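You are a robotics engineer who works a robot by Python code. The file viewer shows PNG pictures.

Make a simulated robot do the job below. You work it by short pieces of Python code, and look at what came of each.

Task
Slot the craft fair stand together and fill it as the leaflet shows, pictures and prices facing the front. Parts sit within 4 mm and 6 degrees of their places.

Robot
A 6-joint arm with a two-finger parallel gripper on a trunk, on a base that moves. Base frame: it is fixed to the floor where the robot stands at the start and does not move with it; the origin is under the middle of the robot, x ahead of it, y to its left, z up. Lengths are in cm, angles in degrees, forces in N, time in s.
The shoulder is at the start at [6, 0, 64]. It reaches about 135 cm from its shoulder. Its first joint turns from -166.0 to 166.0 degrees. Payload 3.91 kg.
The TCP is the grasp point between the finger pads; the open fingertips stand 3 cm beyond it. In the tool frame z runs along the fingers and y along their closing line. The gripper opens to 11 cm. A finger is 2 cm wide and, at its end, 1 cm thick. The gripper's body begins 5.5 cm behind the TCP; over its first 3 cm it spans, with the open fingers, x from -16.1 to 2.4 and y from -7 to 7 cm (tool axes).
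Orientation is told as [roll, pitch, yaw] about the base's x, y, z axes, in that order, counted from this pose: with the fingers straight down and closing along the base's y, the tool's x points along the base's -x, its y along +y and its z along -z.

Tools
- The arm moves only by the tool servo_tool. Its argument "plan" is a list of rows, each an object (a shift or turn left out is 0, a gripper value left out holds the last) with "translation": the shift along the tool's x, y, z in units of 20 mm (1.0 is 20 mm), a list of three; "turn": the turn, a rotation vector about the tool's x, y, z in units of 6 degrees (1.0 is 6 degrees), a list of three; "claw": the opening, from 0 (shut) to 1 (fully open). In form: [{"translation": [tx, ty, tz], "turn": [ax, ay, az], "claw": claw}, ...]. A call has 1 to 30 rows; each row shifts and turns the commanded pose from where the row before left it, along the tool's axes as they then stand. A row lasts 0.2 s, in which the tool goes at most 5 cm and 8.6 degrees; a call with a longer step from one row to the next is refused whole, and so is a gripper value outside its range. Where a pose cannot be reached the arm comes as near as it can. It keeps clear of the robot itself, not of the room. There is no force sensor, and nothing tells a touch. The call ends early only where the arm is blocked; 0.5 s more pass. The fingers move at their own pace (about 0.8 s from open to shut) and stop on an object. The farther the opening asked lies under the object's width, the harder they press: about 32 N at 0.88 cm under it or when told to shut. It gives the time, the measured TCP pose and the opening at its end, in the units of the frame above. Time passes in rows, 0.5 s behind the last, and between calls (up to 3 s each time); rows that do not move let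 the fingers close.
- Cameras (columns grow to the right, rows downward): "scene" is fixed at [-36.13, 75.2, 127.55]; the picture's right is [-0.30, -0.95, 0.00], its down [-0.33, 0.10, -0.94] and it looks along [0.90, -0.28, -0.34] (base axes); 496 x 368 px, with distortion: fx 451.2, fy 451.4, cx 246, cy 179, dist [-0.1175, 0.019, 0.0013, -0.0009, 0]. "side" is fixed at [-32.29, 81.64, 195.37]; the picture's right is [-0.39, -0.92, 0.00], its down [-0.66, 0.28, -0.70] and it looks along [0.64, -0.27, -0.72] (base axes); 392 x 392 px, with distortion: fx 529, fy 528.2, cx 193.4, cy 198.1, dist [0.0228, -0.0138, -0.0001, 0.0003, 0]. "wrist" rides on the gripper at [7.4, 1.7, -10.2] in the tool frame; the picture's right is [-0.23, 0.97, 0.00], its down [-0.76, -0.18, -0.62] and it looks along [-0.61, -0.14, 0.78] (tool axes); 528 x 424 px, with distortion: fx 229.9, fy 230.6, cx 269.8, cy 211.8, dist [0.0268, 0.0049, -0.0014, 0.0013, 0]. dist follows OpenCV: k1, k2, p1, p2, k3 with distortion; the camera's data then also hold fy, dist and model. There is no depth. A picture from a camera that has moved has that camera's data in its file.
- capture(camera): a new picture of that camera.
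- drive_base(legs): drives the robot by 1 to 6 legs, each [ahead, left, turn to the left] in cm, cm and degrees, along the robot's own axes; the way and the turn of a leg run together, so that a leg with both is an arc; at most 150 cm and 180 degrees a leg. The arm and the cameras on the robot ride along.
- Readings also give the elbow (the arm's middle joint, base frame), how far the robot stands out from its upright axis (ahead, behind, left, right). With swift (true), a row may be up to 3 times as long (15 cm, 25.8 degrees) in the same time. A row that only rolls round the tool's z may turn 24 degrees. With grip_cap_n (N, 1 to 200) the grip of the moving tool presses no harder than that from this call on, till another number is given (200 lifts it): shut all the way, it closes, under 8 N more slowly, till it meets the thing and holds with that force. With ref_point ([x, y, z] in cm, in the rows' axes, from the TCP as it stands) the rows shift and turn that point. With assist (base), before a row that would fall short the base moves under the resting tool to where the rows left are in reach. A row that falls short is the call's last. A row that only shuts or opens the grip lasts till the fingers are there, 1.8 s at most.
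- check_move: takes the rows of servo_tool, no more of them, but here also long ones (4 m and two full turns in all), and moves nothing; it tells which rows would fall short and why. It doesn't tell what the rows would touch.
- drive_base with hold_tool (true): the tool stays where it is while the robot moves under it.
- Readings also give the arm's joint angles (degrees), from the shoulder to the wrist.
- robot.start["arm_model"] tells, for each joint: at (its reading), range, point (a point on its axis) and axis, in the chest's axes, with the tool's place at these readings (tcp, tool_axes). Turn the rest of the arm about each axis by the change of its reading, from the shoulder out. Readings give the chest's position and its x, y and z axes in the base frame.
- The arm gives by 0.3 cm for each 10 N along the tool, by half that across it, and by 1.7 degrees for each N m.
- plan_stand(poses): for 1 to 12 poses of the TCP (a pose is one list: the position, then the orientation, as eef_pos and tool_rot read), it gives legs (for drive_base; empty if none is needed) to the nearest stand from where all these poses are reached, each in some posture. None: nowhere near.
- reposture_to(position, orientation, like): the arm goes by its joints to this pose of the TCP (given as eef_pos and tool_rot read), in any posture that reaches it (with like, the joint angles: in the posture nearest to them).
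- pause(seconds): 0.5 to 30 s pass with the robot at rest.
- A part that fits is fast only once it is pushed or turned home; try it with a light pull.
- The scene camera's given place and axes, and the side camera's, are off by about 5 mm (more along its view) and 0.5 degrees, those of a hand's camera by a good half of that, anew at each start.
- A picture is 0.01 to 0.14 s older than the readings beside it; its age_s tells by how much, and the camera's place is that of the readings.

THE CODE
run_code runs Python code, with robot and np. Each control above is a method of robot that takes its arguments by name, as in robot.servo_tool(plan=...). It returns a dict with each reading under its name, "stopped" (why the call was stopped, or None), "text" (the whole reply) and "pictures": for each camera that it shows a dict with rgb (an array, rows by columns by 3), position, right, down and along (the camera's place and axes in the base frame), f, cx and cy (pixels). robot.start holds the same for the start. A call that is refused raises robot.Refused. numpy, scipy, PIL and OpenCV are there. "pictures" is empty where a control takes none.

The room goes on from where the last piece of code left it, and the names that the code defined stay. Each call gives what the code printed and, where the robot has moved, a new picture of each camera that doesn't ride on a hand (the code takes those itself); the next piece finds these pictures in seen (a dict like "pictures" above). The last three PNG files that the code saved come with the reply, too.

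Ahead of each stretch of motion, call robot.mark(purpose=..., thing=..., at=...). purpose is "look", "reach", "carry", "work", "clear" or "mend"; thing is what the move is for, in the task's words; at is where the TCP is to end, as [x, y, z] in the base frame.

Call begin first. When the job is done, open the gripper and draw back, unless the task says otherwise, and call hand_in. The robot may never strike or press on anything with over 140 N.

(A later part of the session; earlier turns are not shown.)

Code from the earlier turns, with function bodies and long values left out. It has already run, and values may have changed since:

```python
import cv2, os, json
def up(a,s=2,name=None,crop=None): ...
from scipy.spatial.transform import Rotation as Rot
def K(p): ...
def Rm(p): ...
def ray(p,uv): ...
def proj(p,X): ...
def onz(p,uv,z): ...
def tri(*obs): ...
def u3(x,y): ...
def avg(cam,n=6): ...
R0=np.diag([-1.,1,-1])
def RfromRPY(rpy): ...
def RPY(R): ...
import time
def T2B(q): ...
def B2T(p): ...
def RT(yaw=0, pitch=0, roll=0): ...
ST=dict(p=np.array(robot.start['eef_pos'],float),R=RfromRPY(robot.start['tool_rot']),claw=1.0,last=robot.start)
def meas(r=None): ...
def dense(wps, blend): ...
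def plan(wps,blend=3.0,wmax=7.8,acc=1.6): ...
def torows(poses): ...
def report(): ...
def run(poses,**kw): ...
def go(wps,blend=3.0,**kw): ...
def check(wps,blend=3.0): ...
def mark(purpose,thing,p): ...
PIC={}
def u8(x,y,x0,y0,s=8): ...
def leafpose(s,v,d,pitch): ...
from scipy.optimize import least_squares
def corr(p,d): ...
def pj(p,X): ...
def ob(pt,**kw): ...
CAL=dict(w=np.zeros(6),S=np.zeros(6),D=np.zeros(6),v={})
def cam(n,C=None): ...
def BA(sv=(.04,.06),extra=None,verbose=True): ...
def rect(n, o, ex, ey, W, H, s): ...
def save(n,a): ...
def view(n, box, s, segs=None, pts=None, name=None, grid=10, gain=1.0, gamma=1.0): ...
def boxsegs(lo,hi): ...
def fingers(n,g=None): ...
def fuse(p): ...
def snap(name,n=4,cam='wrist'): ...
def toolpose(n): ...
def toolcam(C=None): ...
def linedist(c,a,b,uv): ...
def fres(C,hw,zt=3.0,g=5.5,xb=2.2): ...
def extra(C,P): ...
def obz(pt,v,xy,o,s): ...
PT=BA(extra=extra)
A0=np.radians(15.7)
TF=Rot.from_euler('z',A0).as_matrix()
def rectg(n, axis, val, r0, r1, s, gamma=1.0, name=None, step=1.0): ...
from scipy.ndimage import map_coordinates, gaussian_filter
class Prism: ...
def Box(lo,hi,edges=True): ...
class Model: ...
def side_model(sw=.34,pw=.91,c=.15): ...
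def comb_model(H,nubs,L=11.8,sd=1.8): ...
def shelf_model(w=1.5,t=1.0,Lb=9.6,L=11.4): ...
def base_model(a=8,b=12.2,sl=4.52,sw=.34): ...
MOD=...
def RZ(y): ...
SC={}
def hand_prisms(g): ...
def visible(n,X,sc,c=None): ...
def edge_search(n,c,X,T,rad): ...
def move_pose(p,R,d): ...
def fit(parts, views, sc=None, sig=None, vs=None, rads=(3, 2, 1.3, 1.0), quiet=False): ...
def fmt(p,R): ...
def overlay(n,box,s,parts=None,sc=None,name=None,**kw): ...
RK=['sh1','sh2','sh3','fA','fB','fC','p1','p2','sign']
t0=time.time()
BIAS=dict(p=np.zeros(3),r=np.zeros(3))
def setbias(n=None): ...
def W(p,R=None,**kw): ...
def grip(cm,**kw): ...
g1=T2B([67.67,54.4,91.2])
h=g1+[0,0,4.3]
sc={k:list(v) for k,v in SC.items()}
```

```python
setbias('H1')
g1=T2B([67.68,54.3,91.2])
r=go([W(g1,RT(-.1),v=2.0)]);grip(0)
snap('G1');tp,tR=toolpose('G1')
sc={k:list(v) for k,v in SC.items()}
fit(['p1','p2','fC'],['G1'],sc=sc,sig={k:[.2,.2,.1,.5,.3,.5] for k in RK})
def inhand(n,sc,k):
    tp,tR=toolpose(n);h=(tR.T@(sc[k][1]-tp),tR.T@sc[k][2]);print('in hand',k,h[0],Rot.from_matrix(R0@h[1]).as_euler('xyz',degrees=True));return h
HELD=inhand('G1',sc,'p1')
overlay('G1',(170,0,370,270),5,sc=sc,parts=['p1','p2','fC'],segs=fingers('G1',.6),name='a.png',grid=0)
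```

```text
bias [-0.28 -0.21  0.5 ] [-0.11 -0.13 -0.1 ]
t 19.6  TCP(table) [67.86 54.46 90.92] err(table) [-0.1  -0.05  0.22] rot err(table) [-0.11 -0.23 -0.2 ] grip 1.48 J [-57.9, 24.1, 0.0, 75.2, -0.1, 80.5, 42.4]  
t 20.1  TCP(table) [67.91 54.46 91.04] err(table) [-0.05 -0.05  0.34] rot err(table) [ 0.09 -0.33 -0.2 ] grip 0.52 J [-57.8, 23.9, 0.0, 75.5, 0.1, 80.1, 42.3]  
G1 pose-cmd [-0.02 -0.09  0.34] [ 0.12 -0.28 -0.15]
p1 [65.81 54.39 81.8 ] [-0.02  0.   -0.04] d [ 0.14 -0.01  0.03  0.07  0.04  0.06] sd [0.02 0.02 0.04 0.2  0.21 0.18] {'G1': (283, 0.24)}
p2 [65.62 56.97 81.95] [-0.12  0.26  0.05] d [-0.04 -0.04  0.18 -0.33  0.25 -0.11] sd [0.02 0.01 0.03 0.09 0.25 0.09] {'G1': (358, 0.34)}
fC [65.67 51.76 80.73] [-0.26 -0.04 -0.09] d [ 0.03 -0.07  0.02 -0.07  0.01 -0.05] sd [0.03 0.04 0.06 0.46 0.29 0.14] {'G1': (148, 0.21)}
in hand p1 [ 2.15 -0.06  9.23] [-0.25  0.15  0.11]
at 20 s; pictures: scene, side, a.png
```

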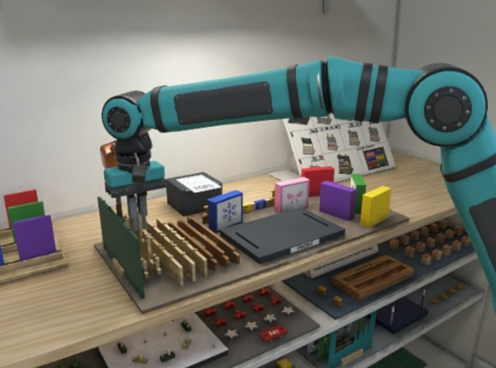

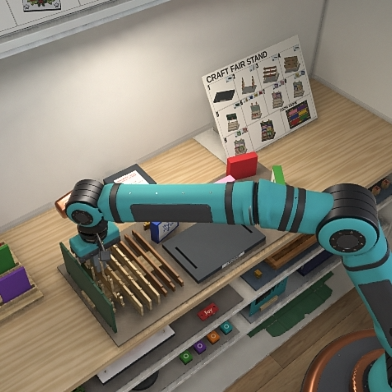

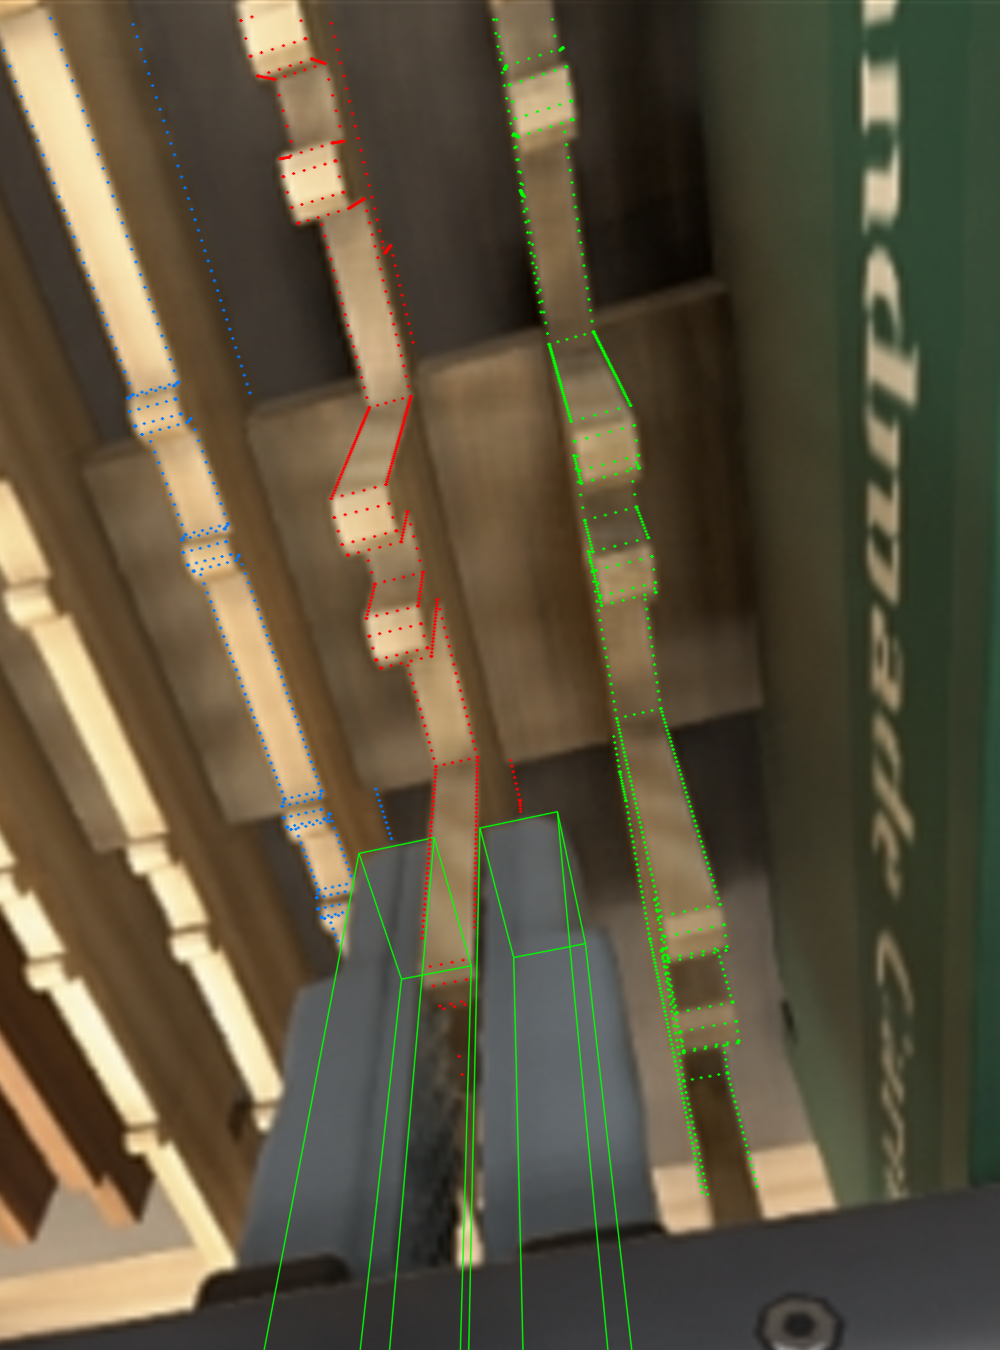

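```python
def toolfor(p,R,h=None):
    h=h or HELD;Rt=R@h[1].T;return np.array(p)-Rt@h[0],Rt
def onbase(q,yaw=0,B=None):
    B=B or SC['base'];y=np.degrees(np.arctan2(B[2][1,0],B[2][0,0]));Rb=Rot.from_euler('z',y,degrees=True).as_matrix()
    return B[1]+Rb@np.array(q,float),Rb@Rot.from_euler('z',yaw,degrees=True).as_matrix()
setbias('G1');BIAS['p']=T2B([-.1,-.1,.25]);BIAS['r']=T2B(np.radians([.2,-.15,-.1]))
pp,RR=toolfor(*onbase((0,-10,1.75)))
mark('carry','first side panel',toolfor(*onbase((0,-10,0)))[0])
up_=ST['p']+[0,0,6.3];z=up_[2]
q=B2T(pp)
wp=[dict(p=ST['p']+[0,0,2],v=1.8,b=.5),dict(p=up_,b=1.5,v=3),dict(p=T2B([q[0]+.3,43,z]),b=4),W(pp+[0,0,2.2],RR,b=2),W(pp,v=1.5)]
r=go(wp)
snap('A1');r=robot.pause(seconds=.5);ST['last']=r;report();snap('A1b')
sc={'base':list(SC['base']),'p1':['side',*[(lambda t:(t[0]+t[1]@HELD[0],t[1]@HELD[1]))(toolpose('A1b'))][0]]}
fit(['base','p1'],['A1b'],sc=sc,sig={'base':[.15,.15,.05,.1,.1,.2],'p1':[.1,.1,.1,.3,.3,.3]})
inhand('A1b',sc,'p1');print('rel',sc['base'][2].T@(sc['p1'][1]-sc['base'][1]),Rot.from_matrix(sc['base'][2].T@sc['p1'][2]).as_euler('xyz',degrees=True))
overlay('A1b',(150,0,400,200),6,sc=sc,name='a.png',grid=0);view('A1b',(200,20,320,180),9,name='b.png',grid=0,gamma=.7)
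```

```text
bias [-0.02 -0.09  0.34] [ 0.12 -0.28 -0.15]
t 23.9  TCP(table) [62.65 13.2  93.41] err(table) [-0.04  0.15  0.35] rot err(table) [ 0.15 -0.3  -0.13] grip 0.52 J [-30.1, -0.6, 0.0, 105.1, 0.2, 75.1, 14.5]  
A1 pose-cmd [-0.15  0.1   0.35] [ 0.19 -0.23 -0.14]
t 24.4  TCP(table) [62.65 13.16 93.43] err(table) [-0.04  0.11  0.37] rot err(table) [ 0.25 -0.3  -0.13] grip 0.52 J [-30.1, -0.6, 0.0, 105.1, 0.2, 75.1, 14.5]  
A1b pose-cmd [-0.15  0.06  0.37] [ 0.26 -0.22 -0.14]
base [60.49 23.13 82.43] [-0.    0.11 -0.07] d [ 0.01  0.21  0.11  0.06 -0.02 -0.01] sd [0.03 0.02 0.03 0.09 0.1  0.12] {'A1b': (252, 0.23)}
p1 [60.41 13.11 84.21] [ 0.23 -0.03 -0.14] d [-0.01  0.01  0.02  0.17  0.04 -0.04] sd [0.02 0.01 0.04 0.12 0.23 0.13] {'A1b': (285, 0.21)}
in hand p1 [ 2.16 -0.05  9.21] [-0.08  0.19  0.07]
rel [ -0.07 -10.02   1.78] [ 0.23 -0.15 -0.07]
at 24 s; pictures: scene, side, a.png, b.png
```

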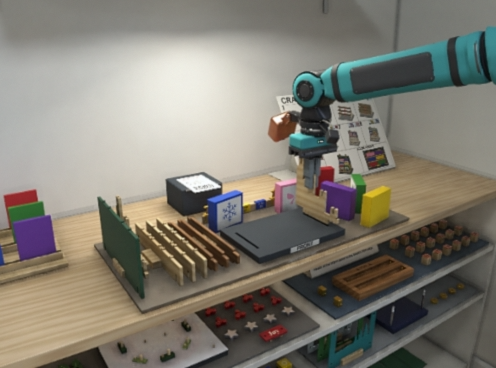

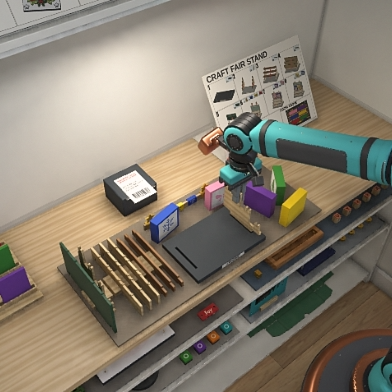

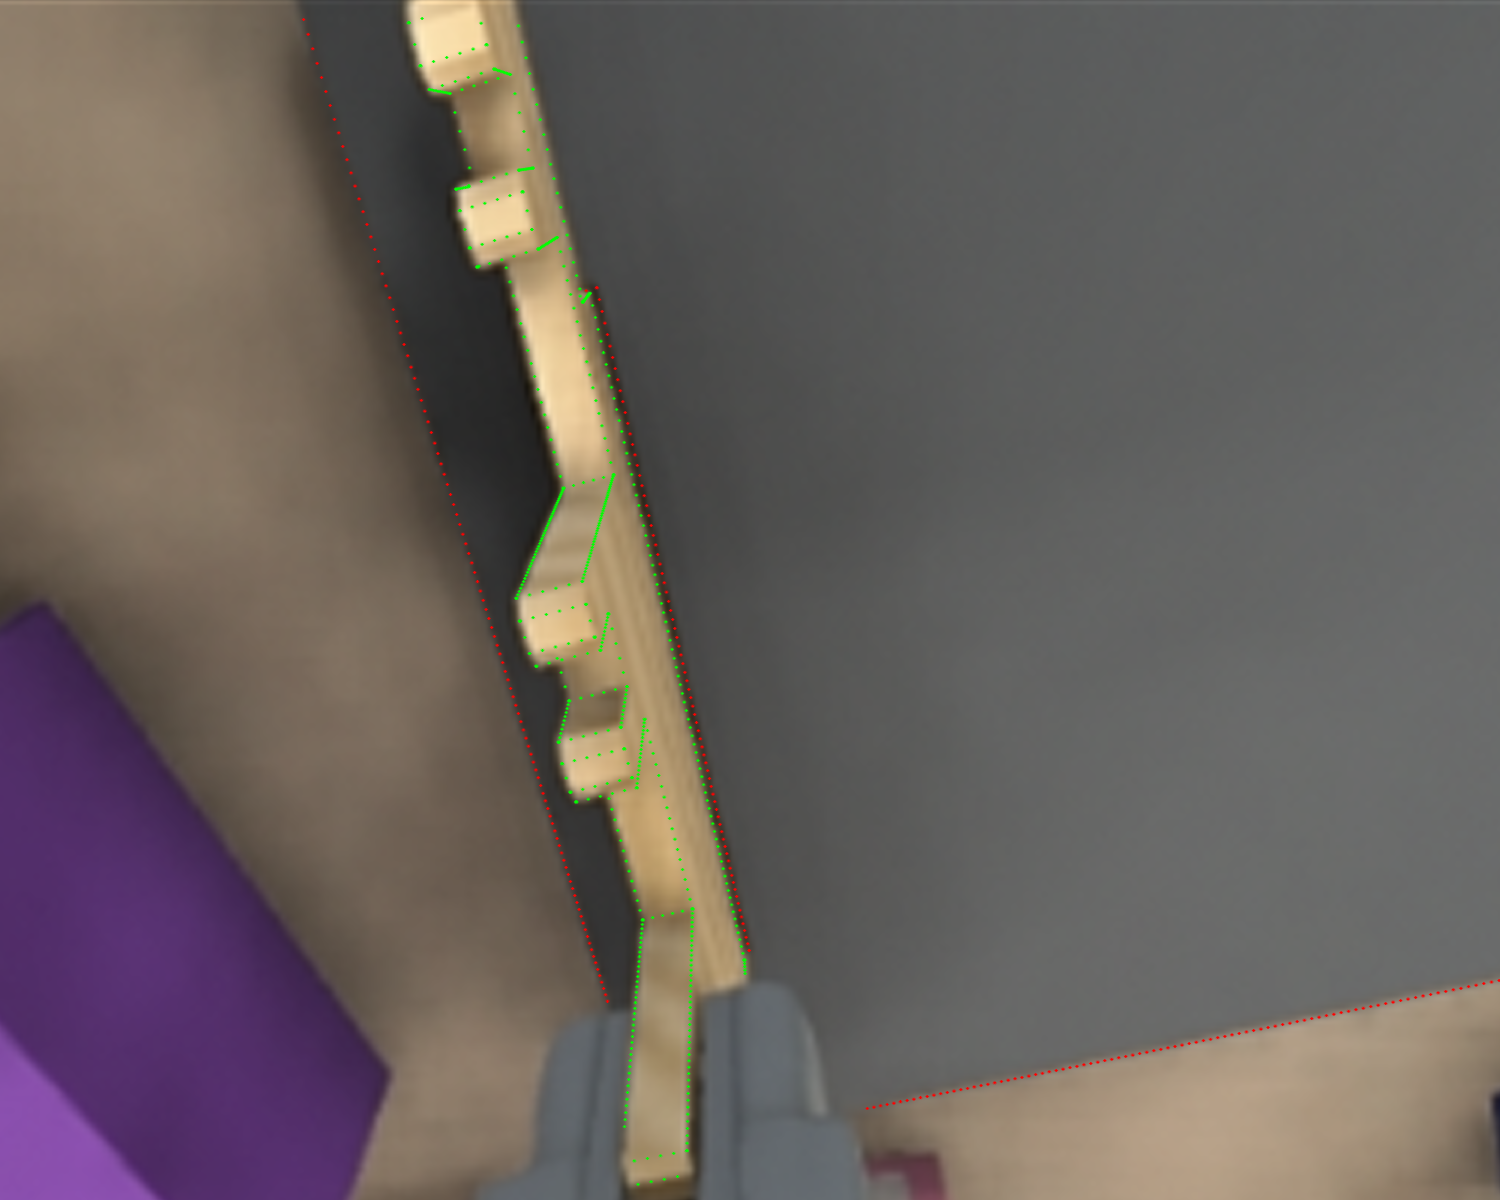

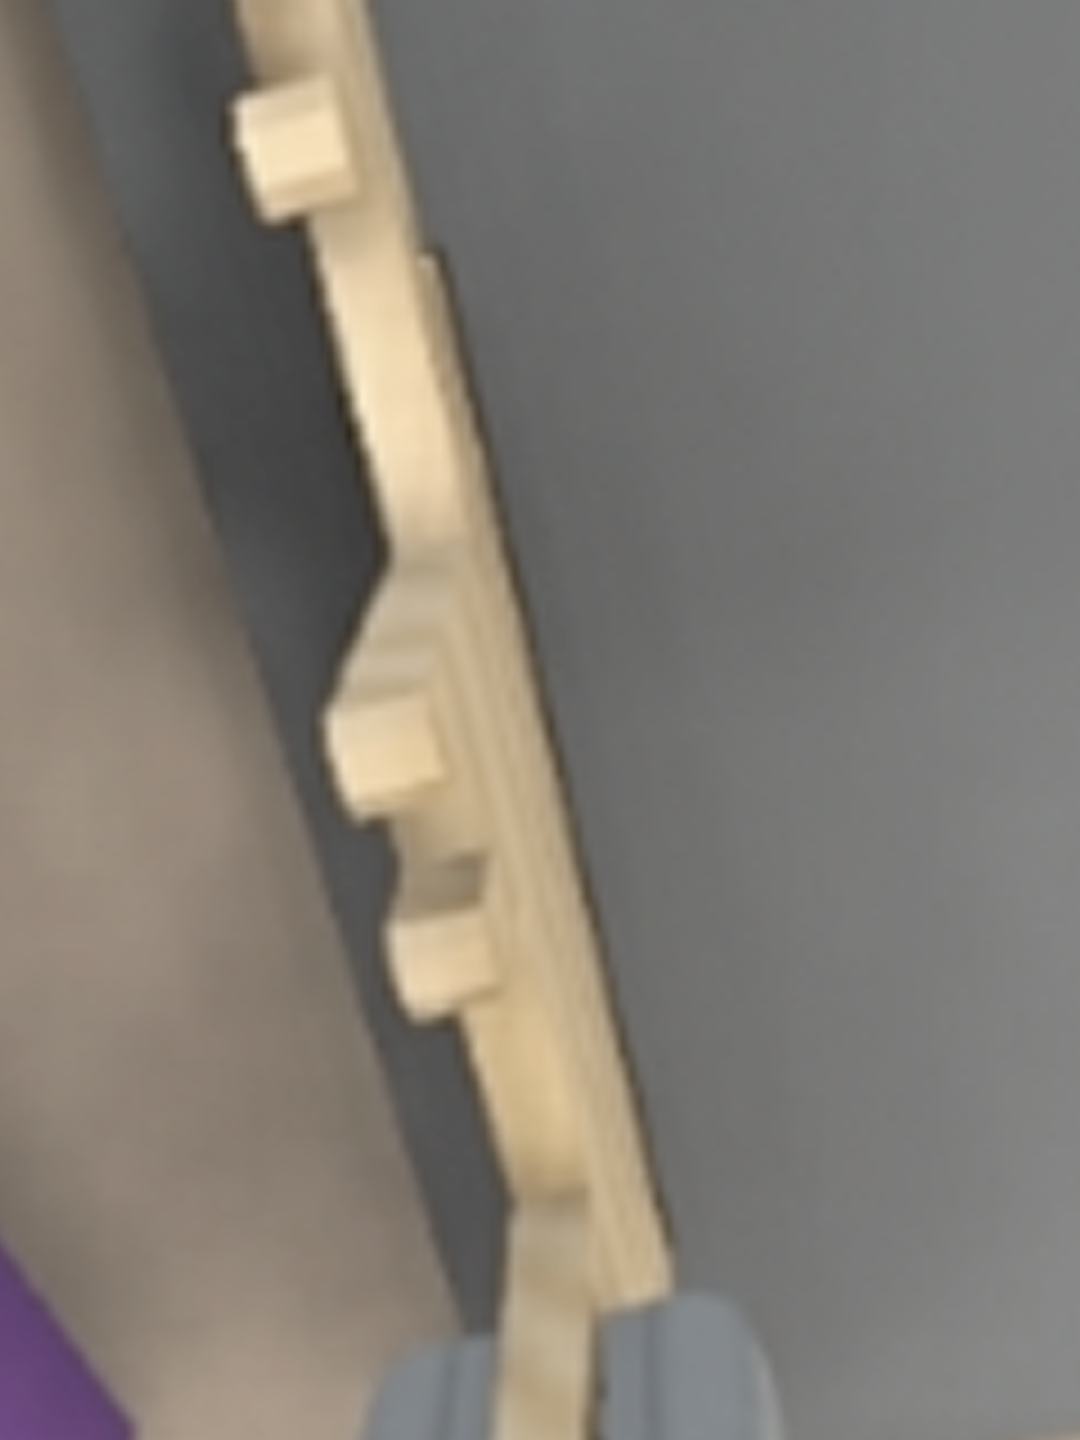

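```python
def nudge(d,rot=(0,0,0),about=None,v=1.0,claw=None,**kw):
    Q=Rot.from_rotvec(np.radians(T2B(rot))).as_matrix();p=ST['p']
    if about is not None: p=about+Q@(p-about)
    w_=dict(p=p+T2B(d),R=Q@ST['R'],v=v)
    if claw is not None: w_['claw']=claw/11
    return go([w_],**kw)
def relfit(n,held,ref,sigs=None,show=True):
    # held part and reference parts in one picture
    tp,tR=toolpose(n);sc={k:list(SC[k]) for k in ref};sc[held]=[SC[held][0],tp+tR@HELD[0],tR@HELD[1]]
    sg={k:[.15,.15,.08,.1,.1,.2] for k in ref};sg[held]=[.1,.1,.1,.3,.3,.3];sg.update(sigs or {})
    fit(ref+[held],[n],sc=sc,sig=sg);inhand(n,sc,held);b=sc[ref[0]]
    print('rel',b[2].T@(sc[held][1]-b[1]),Rot.from_matrix(b[2].T@sc[held][2]).as_euler('xyz',degrees=True));return sc
mark('work','first side panel',meas()[0]-[0,0,1.8])
z0=meas()[0][2]
nudge((.06,.01,-1.1),v=.5)
print('went down',z0-meas()[0][2])
if z0-meas()[0][2]>.95:
    nudge((0,0,-1.0),v=.5);print('went down',z0-meas()[0][2])
snap('A2');sc=relfit('A2','p1',['base'])
overlay('A2',(150,0,400,200),6,sc=sc,name='a.png',grid=0);up(avg('scene')['rgb'],9,'b.png',(270,140,370,260))
```

```text
t 25.4  TCP(table) [62.57 12.95 92.16] err(table) [-0.18 -0.1   0.2 ] rot err(table) [ 0.25 -0.3  -0.13] grip 0.52 J [-30.1, -0.3, 0.0, 106.1, 0.2, 73.8, 14.5]  
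went down 1.2700000000000102
t 26.0  TCP(table) [62.5  12.99 91.64] err(table) [-0.25 -0.06  0.68] rot err(table) [ 0.25 -0.3  -0.13] grip 0.52 J [-30.1, -0.1, 0.0, 106.4, 0.2, 73.3, 14.4]  
went down 1.7900000000000063
A2 pose-cmd [-0.21 -0.03  0.67] [ 0.29 -0.22 -0.12]
base [60.38 23.04 82.4 ] [-0.02  0.13 -0.08] d [-0.09  0.11  0.08  0.04 -0.   -0.02] sd [0.04 0.02 0.03 0.1  0.1  0.16] {'A2': (193, 0.22)}
p1 [60.41 13.03 82.42] [ 0.2  -0.01 -0.17] d [-0.02  0.01  0.03  0.11  0.06 -0.09] sd [0.02 0.02 0.04 0.17 0.22 0.17] {'A2': (232, 0.23)}
in hand p1 [ 2.17 -0.06  9.2 ] [-0.14  0.21  0.02]
rel [  0.04 -10.01   0.02] [ 0.22 -0.14 -0.1 ]
at 26 s; pictures: scene, side, a.png, b.png
```

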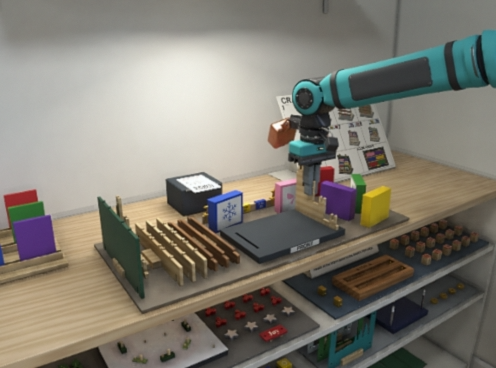

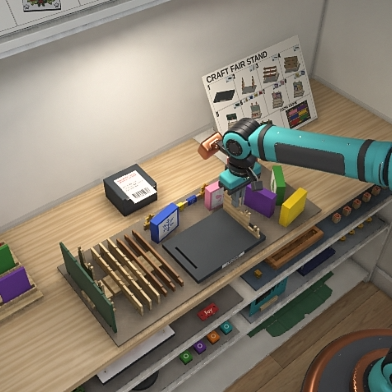

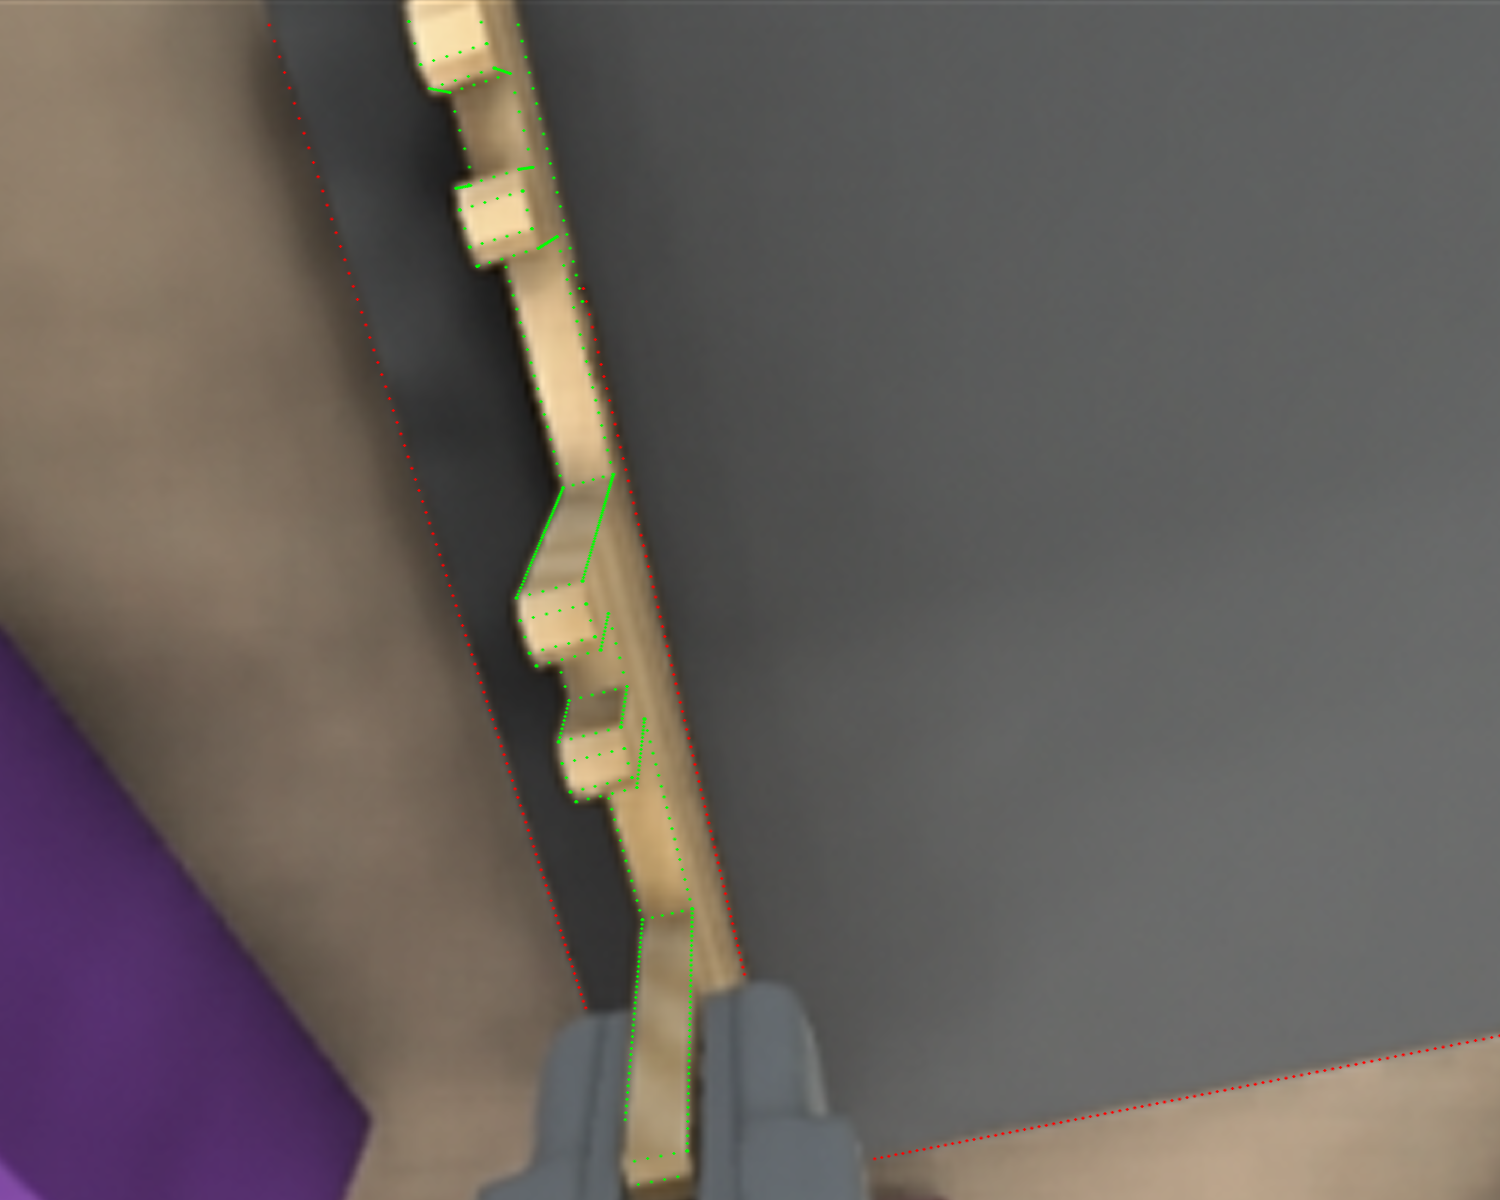

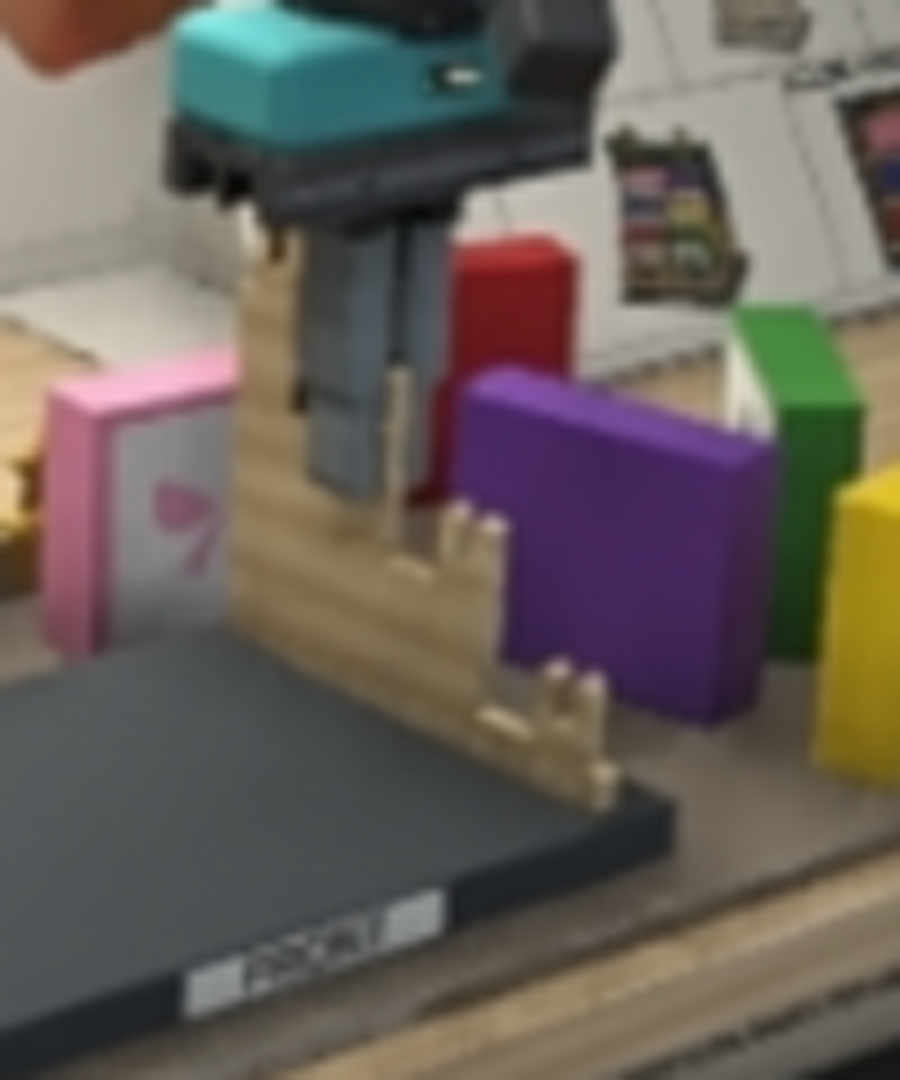

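```python
mark('work','first side panel (light pull)',meas()[0])
nudge((0,0,.66),v=.5)
snap('A3');sc=relfit('A3','p1',['base'])
a,b=PIC['A2']['rgb'].astype(float),PIC['A3']['rgb'].astype(float)
save('a.png',up(np.clip(128+4*(a-b),0,255).astype(np.uint8)[:290],3))
```

```text
t 26.9  TCP(table) [62.51 12.94 91.72] err(table) [-0.24 -0.12  0.1 ] rot err(table) [ 0.15 -0.3  -0.03] grip 0.52 J [-30.1, -0.2, 0.0, 106.4, 0.1, 73.4, 14.5]  
A3 pose-cmd [-0.16 -0.07  0.13] [ 0.17 -0.28 -0.04]
base [60.43 22.96 82.37] [-0.04  0.13 -0.05] d [-0.04  0.03  0.05  0.03 -0.    0.01] sd [0.04 0.02 0.03 0.1  0.1  0.15] {'A3': (204, 0.2)}
p1 [60.46 12.96 82.54] [ 0.06 -0.07 -0.09] d [-0.02  0.    0.03  0.09  0.06 -0.09] sd [0.02 0.02 0.04 0.17 0.22 0.17] {'A3': (234, 0.23)}
in hand p1 [ 2.17 -0.06  9.2 ] [-0.16  0.2   0.02]
rel [ 0.04 -9.99  0.16] [ 0.09 -0.2  -0.04]
at 27 s; pictures: scene, side, a.png
```

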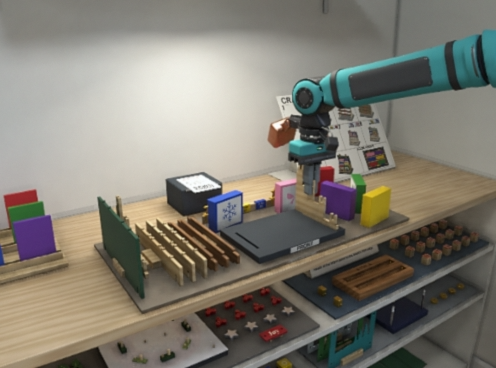

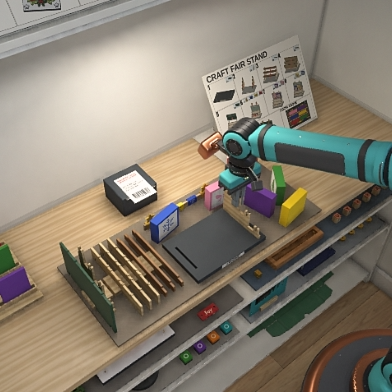

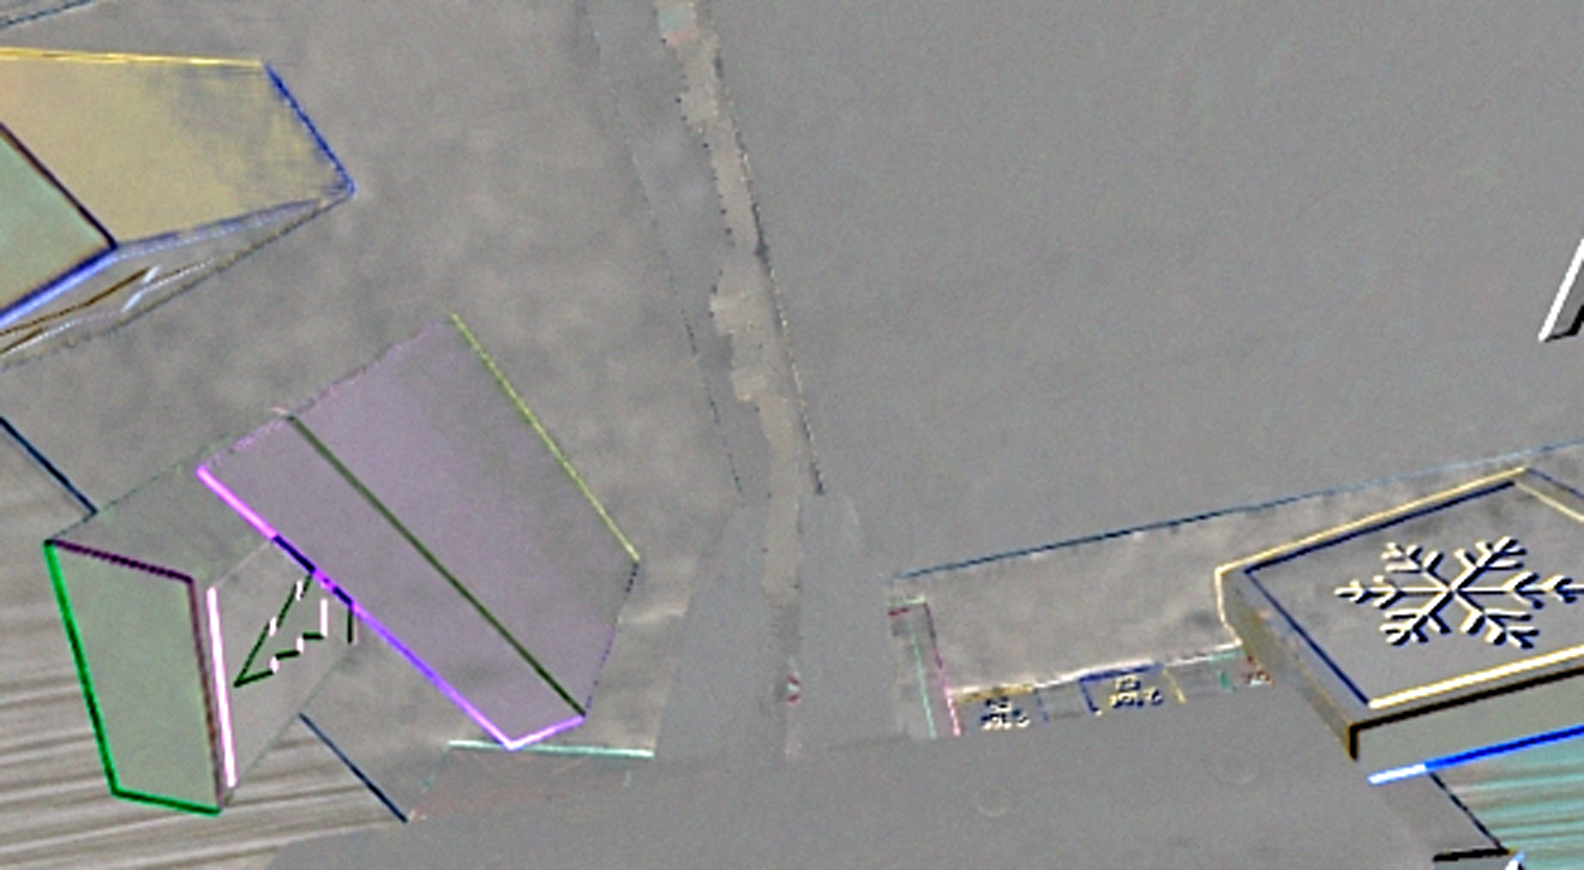

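```python
nudge((0,0,.3),v=.5)
snap('A4');sc=relfit('A4','p1',['base'])
```

```text
t 27.5  TCP(table) [62.56 12.95 91.97] err(table) [-0.2  -0.11  0.05] rot err(table) [ 0.15 -0.3  -0.03] grip 0.52 J [-30.1, -0.3, 0.0, 106.1, 0.1, 73.7, 14.5]  
A4 pose-cmd [-0.18 -0.05  0.16] [ 0.14 -0.27 -0.06]
base [60.4  22.97 82.41] [-0.03  0.13 -0.03] d [-0.07  0.04  0.08  0.03 -0.    0.03] sd [0.03 0.02 0.03 0.1  0.1  0.15] {'A4': (211, 0.16)}
p1 [60.44 12.98 82.87] [ 0.04 -0.06 -0.11] d [-0.02  0.    0.03  0.1   0.06 -0.09] sd [0.02 0.02 0.04 0.17 0.22 0.17] {'A4': (229, 0.22)}
in hand p1 [ 2.17 -0.06  9.2 ] [-0.15  0.21  0.02]
rel [ 0.04 -9.99  0.46] [ 0.07 -0.19 -0.08]
at 27 s; pictures: scene, side
```

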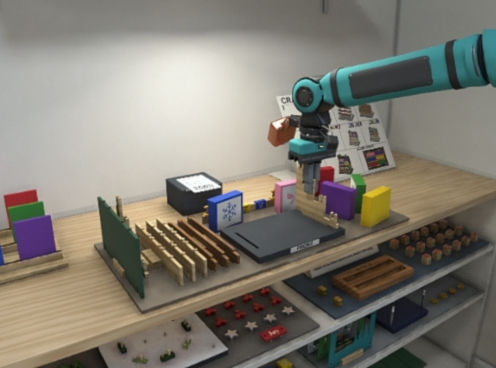

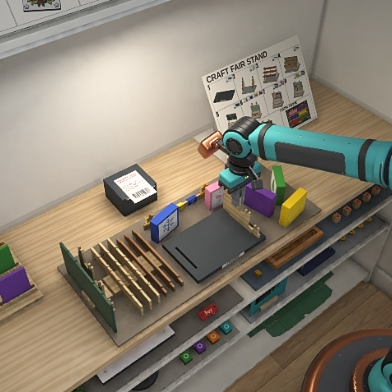

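```python
mark('work','first side panel',meas()[0]-[0,0,.45])
p=ST['p'].copy()
P=plan([dict(p=p+[0,0,1.0],v=1.0)]);run(P)
P=plan([dict(p=p+[0,0,-.2],v=.6,b=0),dict(p=p+[0,0,-1.35],v=.4)]);run(P)
snap('A5');sc=relfit('A5','p1',['base'])
```

```text
t 28.3  TCP(table) [62.62 12.94 93.16] err(table) [-0.13 -0.12  0.24] rot err(table) [ 0.25 -0.3  -0.13] grip 0.52 J [-30.1, -0.5, 0.0, 105.1, 0.2, 74.9, 14.5]  
t 29.5  TCP(table) [62.58 13.07 91.57] err(table) [-0.17  0.02  1.  ] rot err(table) [ 0.35 -0.2   0.07] grip 0.52 J [-30.0, 0.0, 0.0, 106.4, 0.3, 73.2, 14.3]  
A5 pose-cmd [-0.21 -0.08  1.07] [ 0.36 -0.16  0.05]
base [60.3  22.99 82.41] [-0.03  0.13 -0.01] d [-0.17  0.06  0.08  0.04 -0.    0.05] sd [0.04 0.02 0.03 0.1  0.1  0.15] {'A5': (196, 0.22)}
p1 [60.39 12.98 82.43] [0.26 0.07 0.01] d [-0.02  0.    0.03  0.1   0.08 -0.08] sd [0.02 0.02 0.04 0.17 0.22 0.17] {'A5': (232, 0.24)}
in hand p1 [ 2.17 -0.06  9.2 ] [-0.15  0.23  0.03]
rel [  0.09 -10.01   0.02] [ 0.29 -0.06  0.03]
at 29 s; pictures: scene, side
```

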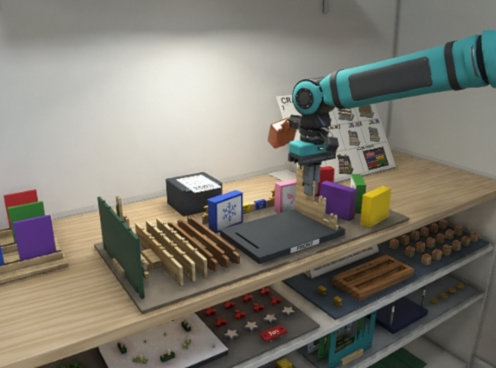

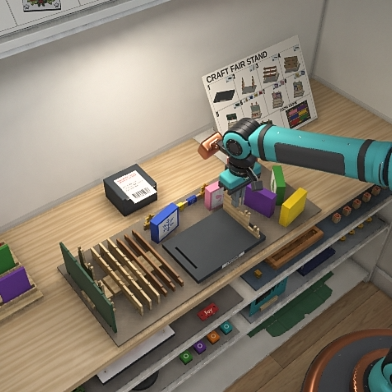

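```python
mark('work','first side panel (light pull)',meas()[0]+[0,0,.4])
nudge((0,0,.75),v=.6)
run([(ST['p'],ST['R'],0)]*3,grip_cap_n=1)
nudge((0,0,.5),v=.4)
snap('A6');sc=relfit('A6','p1',['base'],sigs={'p1':[.2,.1,.4,.5,1,.5]})
overlay('A6',(150,0,400,200),6,sc=sc,name='a.png',grid=0)
```

```text
t 30.1  TCP(table) [62.6  13.07 91.58] err(table) [-0.15  0.01  0.26] rot err(table) [ 0.35 -0.1   0.07] grip 0.52 J [-30.0, -0.1, 0.0, 106.4, 0.4, 73.4, 14.3]  
t 30.9  TCP(table) [62.6  13.04 91.54] err(table) [-0.15 -0.02  0.22] rot err(table) [ 0.05 -0.2  -0.03] grip 0.58 J [-30.0, -0.2, 0.0, 106.5, 0.2, 73.2, 14.4]  
t 31.8  TCP(table) [62.68 13.   92.09] err(table) [-0.07 -0.05  0.27] rot err(table) [-0.05 -0.2  -0.03] grip 0.58 J [-30.1, -0.2, 0.0, 106.1, 0.0, 73.7, 14.5]  
A6 pose-cmd [-0.1  -0.07  0.19] [-0.05 -0.21 -0.06]
base [60.42 22.97 82.38] [-0.04  0.13 -0.04] d [-0.06  0.05  0.06  0.03 -0.    0.02] sd [0.04 0.02 0.03 0.1  0.1  0.15] {'A6': (194, 0.2)}
p1 [60.46 12.94 82.82] [-0.09  0.38 -0.18] d [-0.07  0.01  0.04  0.16  0.44 -0.16] sd [0.02 0.02 0.05 0.21 0.32 0.21] {'A6': (237, 0.23)}
in hand p1 [ 2.23 -0.05  9.19] [-0.09  0.59 -0.05]
rel [  0.05 -10.03   0.43] [-0.05  0.25 -0.14]
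at 32 s; pictures: scene, side, a.png
```

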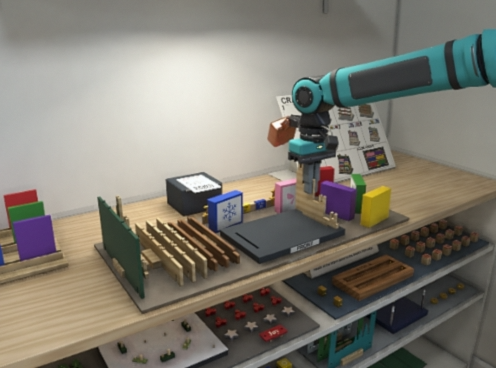

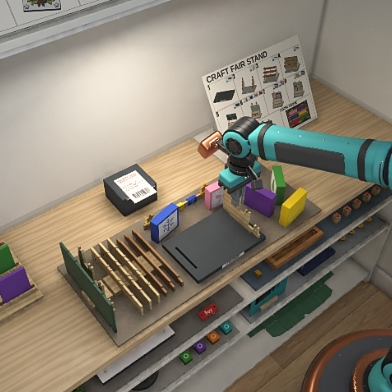

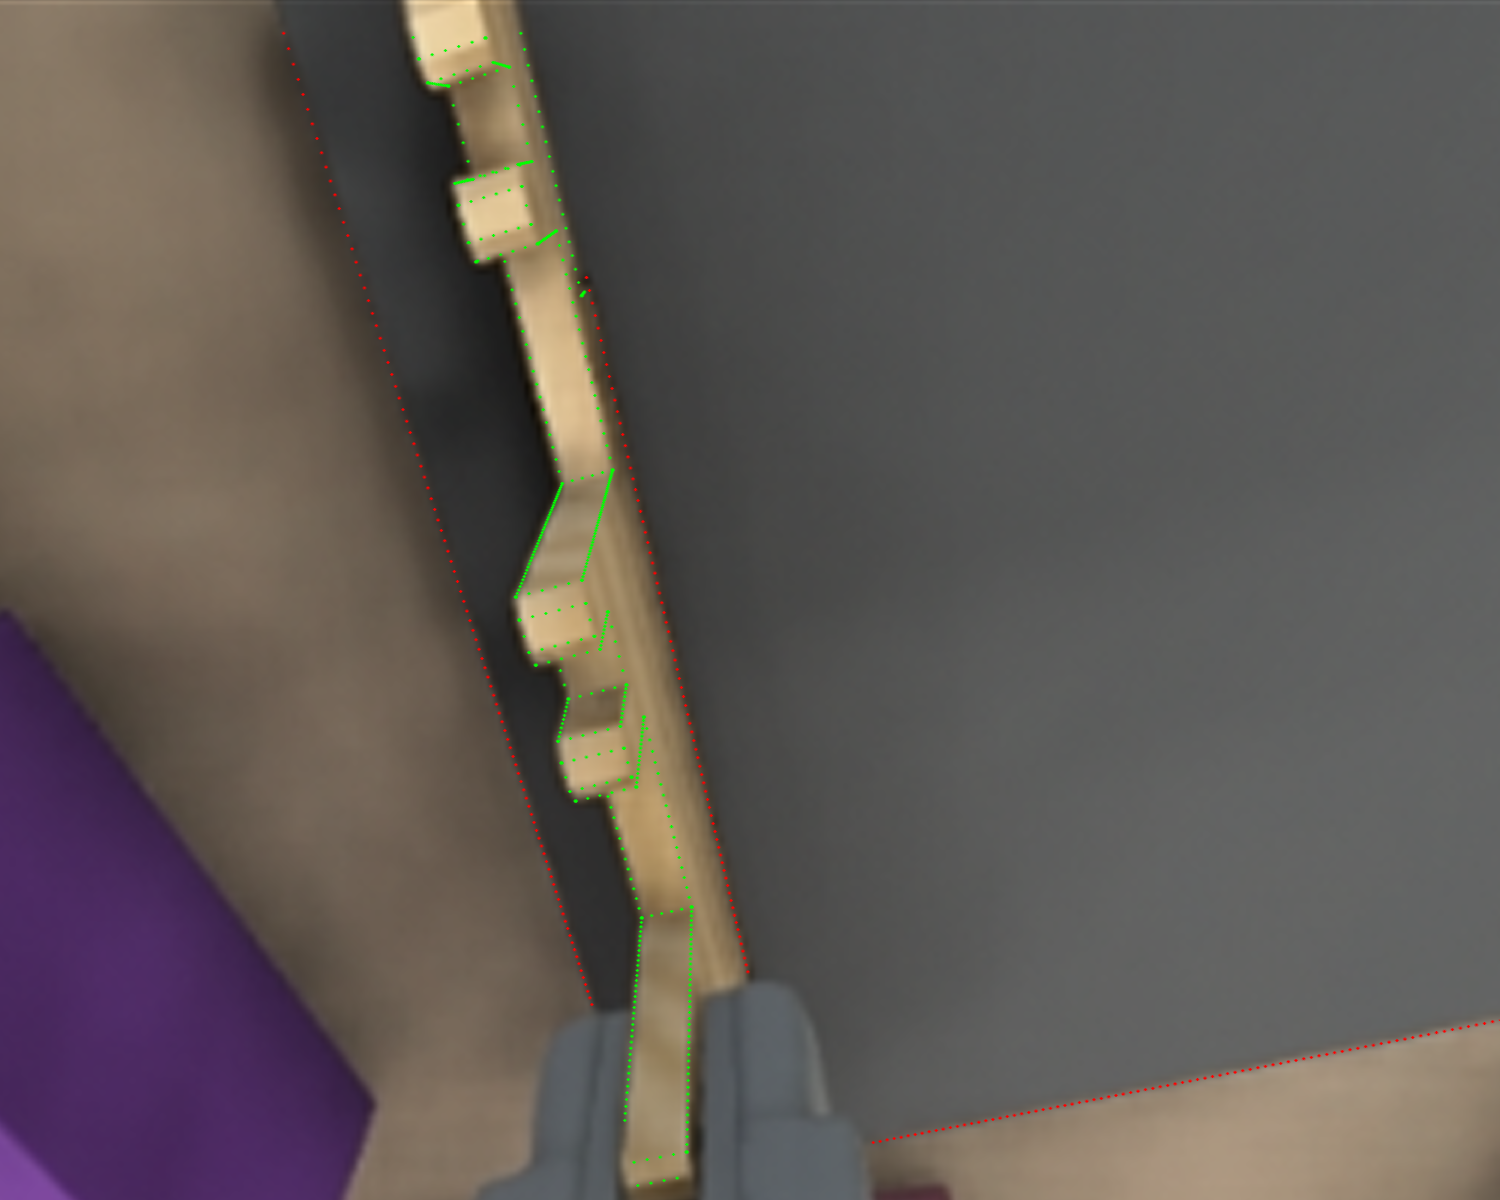

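```python
c=toolcam()
for uv in [(350.2,148),(366,146),(381,165.5),(394.5,166),(404,176),(411,185),(440,211),(447,221)]:
    d=ray(c,uv);X=c['position']+d*(.96-c['position'][0])/d[0];print(uv,'thick %.2f from tip %.2f'%(X[1]-5.5,3-X[2]))
mark('work','first side panel',meas()[0]-[0,0,.45])
nudge((0,0,-.62),v=.5)
snap('A7');sc=relfit('A7','p1',['base'],sigs={'p1':[.2,.1,.4,.5,1,.5]})
SC['p1'][1:]=onbase((0,-10,0))
g2=T2B([67.67,56.9,91.25]);h=g2+[0,0,4.3]
mark('clear','first side panel',meas()[0]+[0,0,4.5])
p=ST['p'].copy()
grip(1.25,grip_cap_n=200)
BIAS['p']=T2B([-.2,-.15,.4]);BIAS['r']=T2B(np.radians([0,-.15,-.1]))
mark('reach','second side panel',g2)
go([dict(p=p+[0,0,5.2],b=1.3,v=3),W(T2B([67.6,54.5,97]),RT(),b=2.5),W(h,v=2)])
snap('H2');sc={k:list(v) for k,v in SC.items()}
fit(['p2','fC','sign'],['H2'],sc=sc,sig={k:[.2,.2,.1,.3,.2,.3] for k in RK})
print('tool',fmt(toolpose('H2')[0],toolpose('H2')[1]@R0))
overlay('H2',(150,0,400,270),4.5,sc=sc,parts=['p2','fC','sign'],segs=fingers('H2'),name='a.png',grid=0)
```

```text
(350.2, 148) thick 0.00 from tip -0.02
(366, 146) thick 0.86 from tip 0.15
(381, 165.5) thick 0.82 from tip 2.59
(394.5, 166) thick 1.34 from tip 2.89
(404, 176) thick 1.35 from tip 3.87
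(411, 185) thick 1.31 from tip 4.63
(440, 211) thick 1.45 from tip 6.49
(447, 221) thick 1.38 from tip 7.04
t 32.7  TCP(table) [62.58 12.85 91.4 ] err(table) [-0.17 -0.2   0.2 ] rot err(table) [-0.05 -0.2  -0.13] grip 0.58 J [-30.2, -0.1, 0.0, 106.5, -0.1, 73.2, 14.6]  
A7 pose-cmd [-0.16 -0.07  0.31] [-0.   -0.24 -0.09]
base [60.37 22.98 82.37] [-0.03  0.13 -0.08] d [-0.1   0.05  0.05  0.04  0.   -0.02] sd [0.04 0.02 0.03 0.1  0.1  0.17] {'A7': (188, 0.23)}
p1 [60.43 12.95 82.37] [-0.06  0.11 -0.18] d [-0.05  0.01  0.09  0.14  0.19 -0.14] sd [0.02 0.02 0.05 0.21 0.33 0.21] {'A7': (239, 0.25)}
in hand p1 [ 2.21 -0.05  9.14] [-0.11  0.34 -0.03]
rel [  0.07 -10.03  -0.01] [-0.03 -0.02 -0.1 ]
t 33.3  TCP(table) [62.73 12.89 91.38] err(table) [-0.02 -0.17  0.18] rot err(table) [-0.05 -0.2  -0.13] grip 1.29 J [-30.1, 0.0, 0.0, 106.5, -0.1, 73.2, 14.6]  
t 36.7  TCP(table) [67.7  56.9  95.68] err(table) [-0.17 -0.15  0.53] rot err(table) [-0.1  -0.35 -0.3 ] grip 1.29 J [-59.2, 25.5, 0.0, 68.2, -0.2, 85.9, 43.6]  
H2 pose-cmd [-0.18 -0.13  0.49] [-0.08 -0.34 -0.24]
p2 [65.71 56.98 81.78] [-0.09  0.06 -0.06] d [ 0.05 -0.03  0.   -0.3   0.05 -0.22] sd [0.01 0.01 0.05 0.14 0.17 0.12] {'H2': (359, 0.18)}
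fC [65.61 51.77 80.74] [-0.22 -0.05 -0.05] d [-0.04 -0.06  0.04 -0.03  0.   -0.01] sd [0.02 0.03 0.07 0.3  0.19 0.12] {'H2': (197, 0.24)}
sign [65.71 59.53 80.79] [-0.1   0.1   0.15] d [ 0.05  0.01  0.01  0.3  -0.    0.13] sd [0.05 0.03 0.04 0.15 0.18 0.09] {'H2': (184, 0.23)}
tool [67.69 56.92 95.64] [-0.08 -0.19 -0.14]
at 37 s; pictures: scene, side, a.png
```

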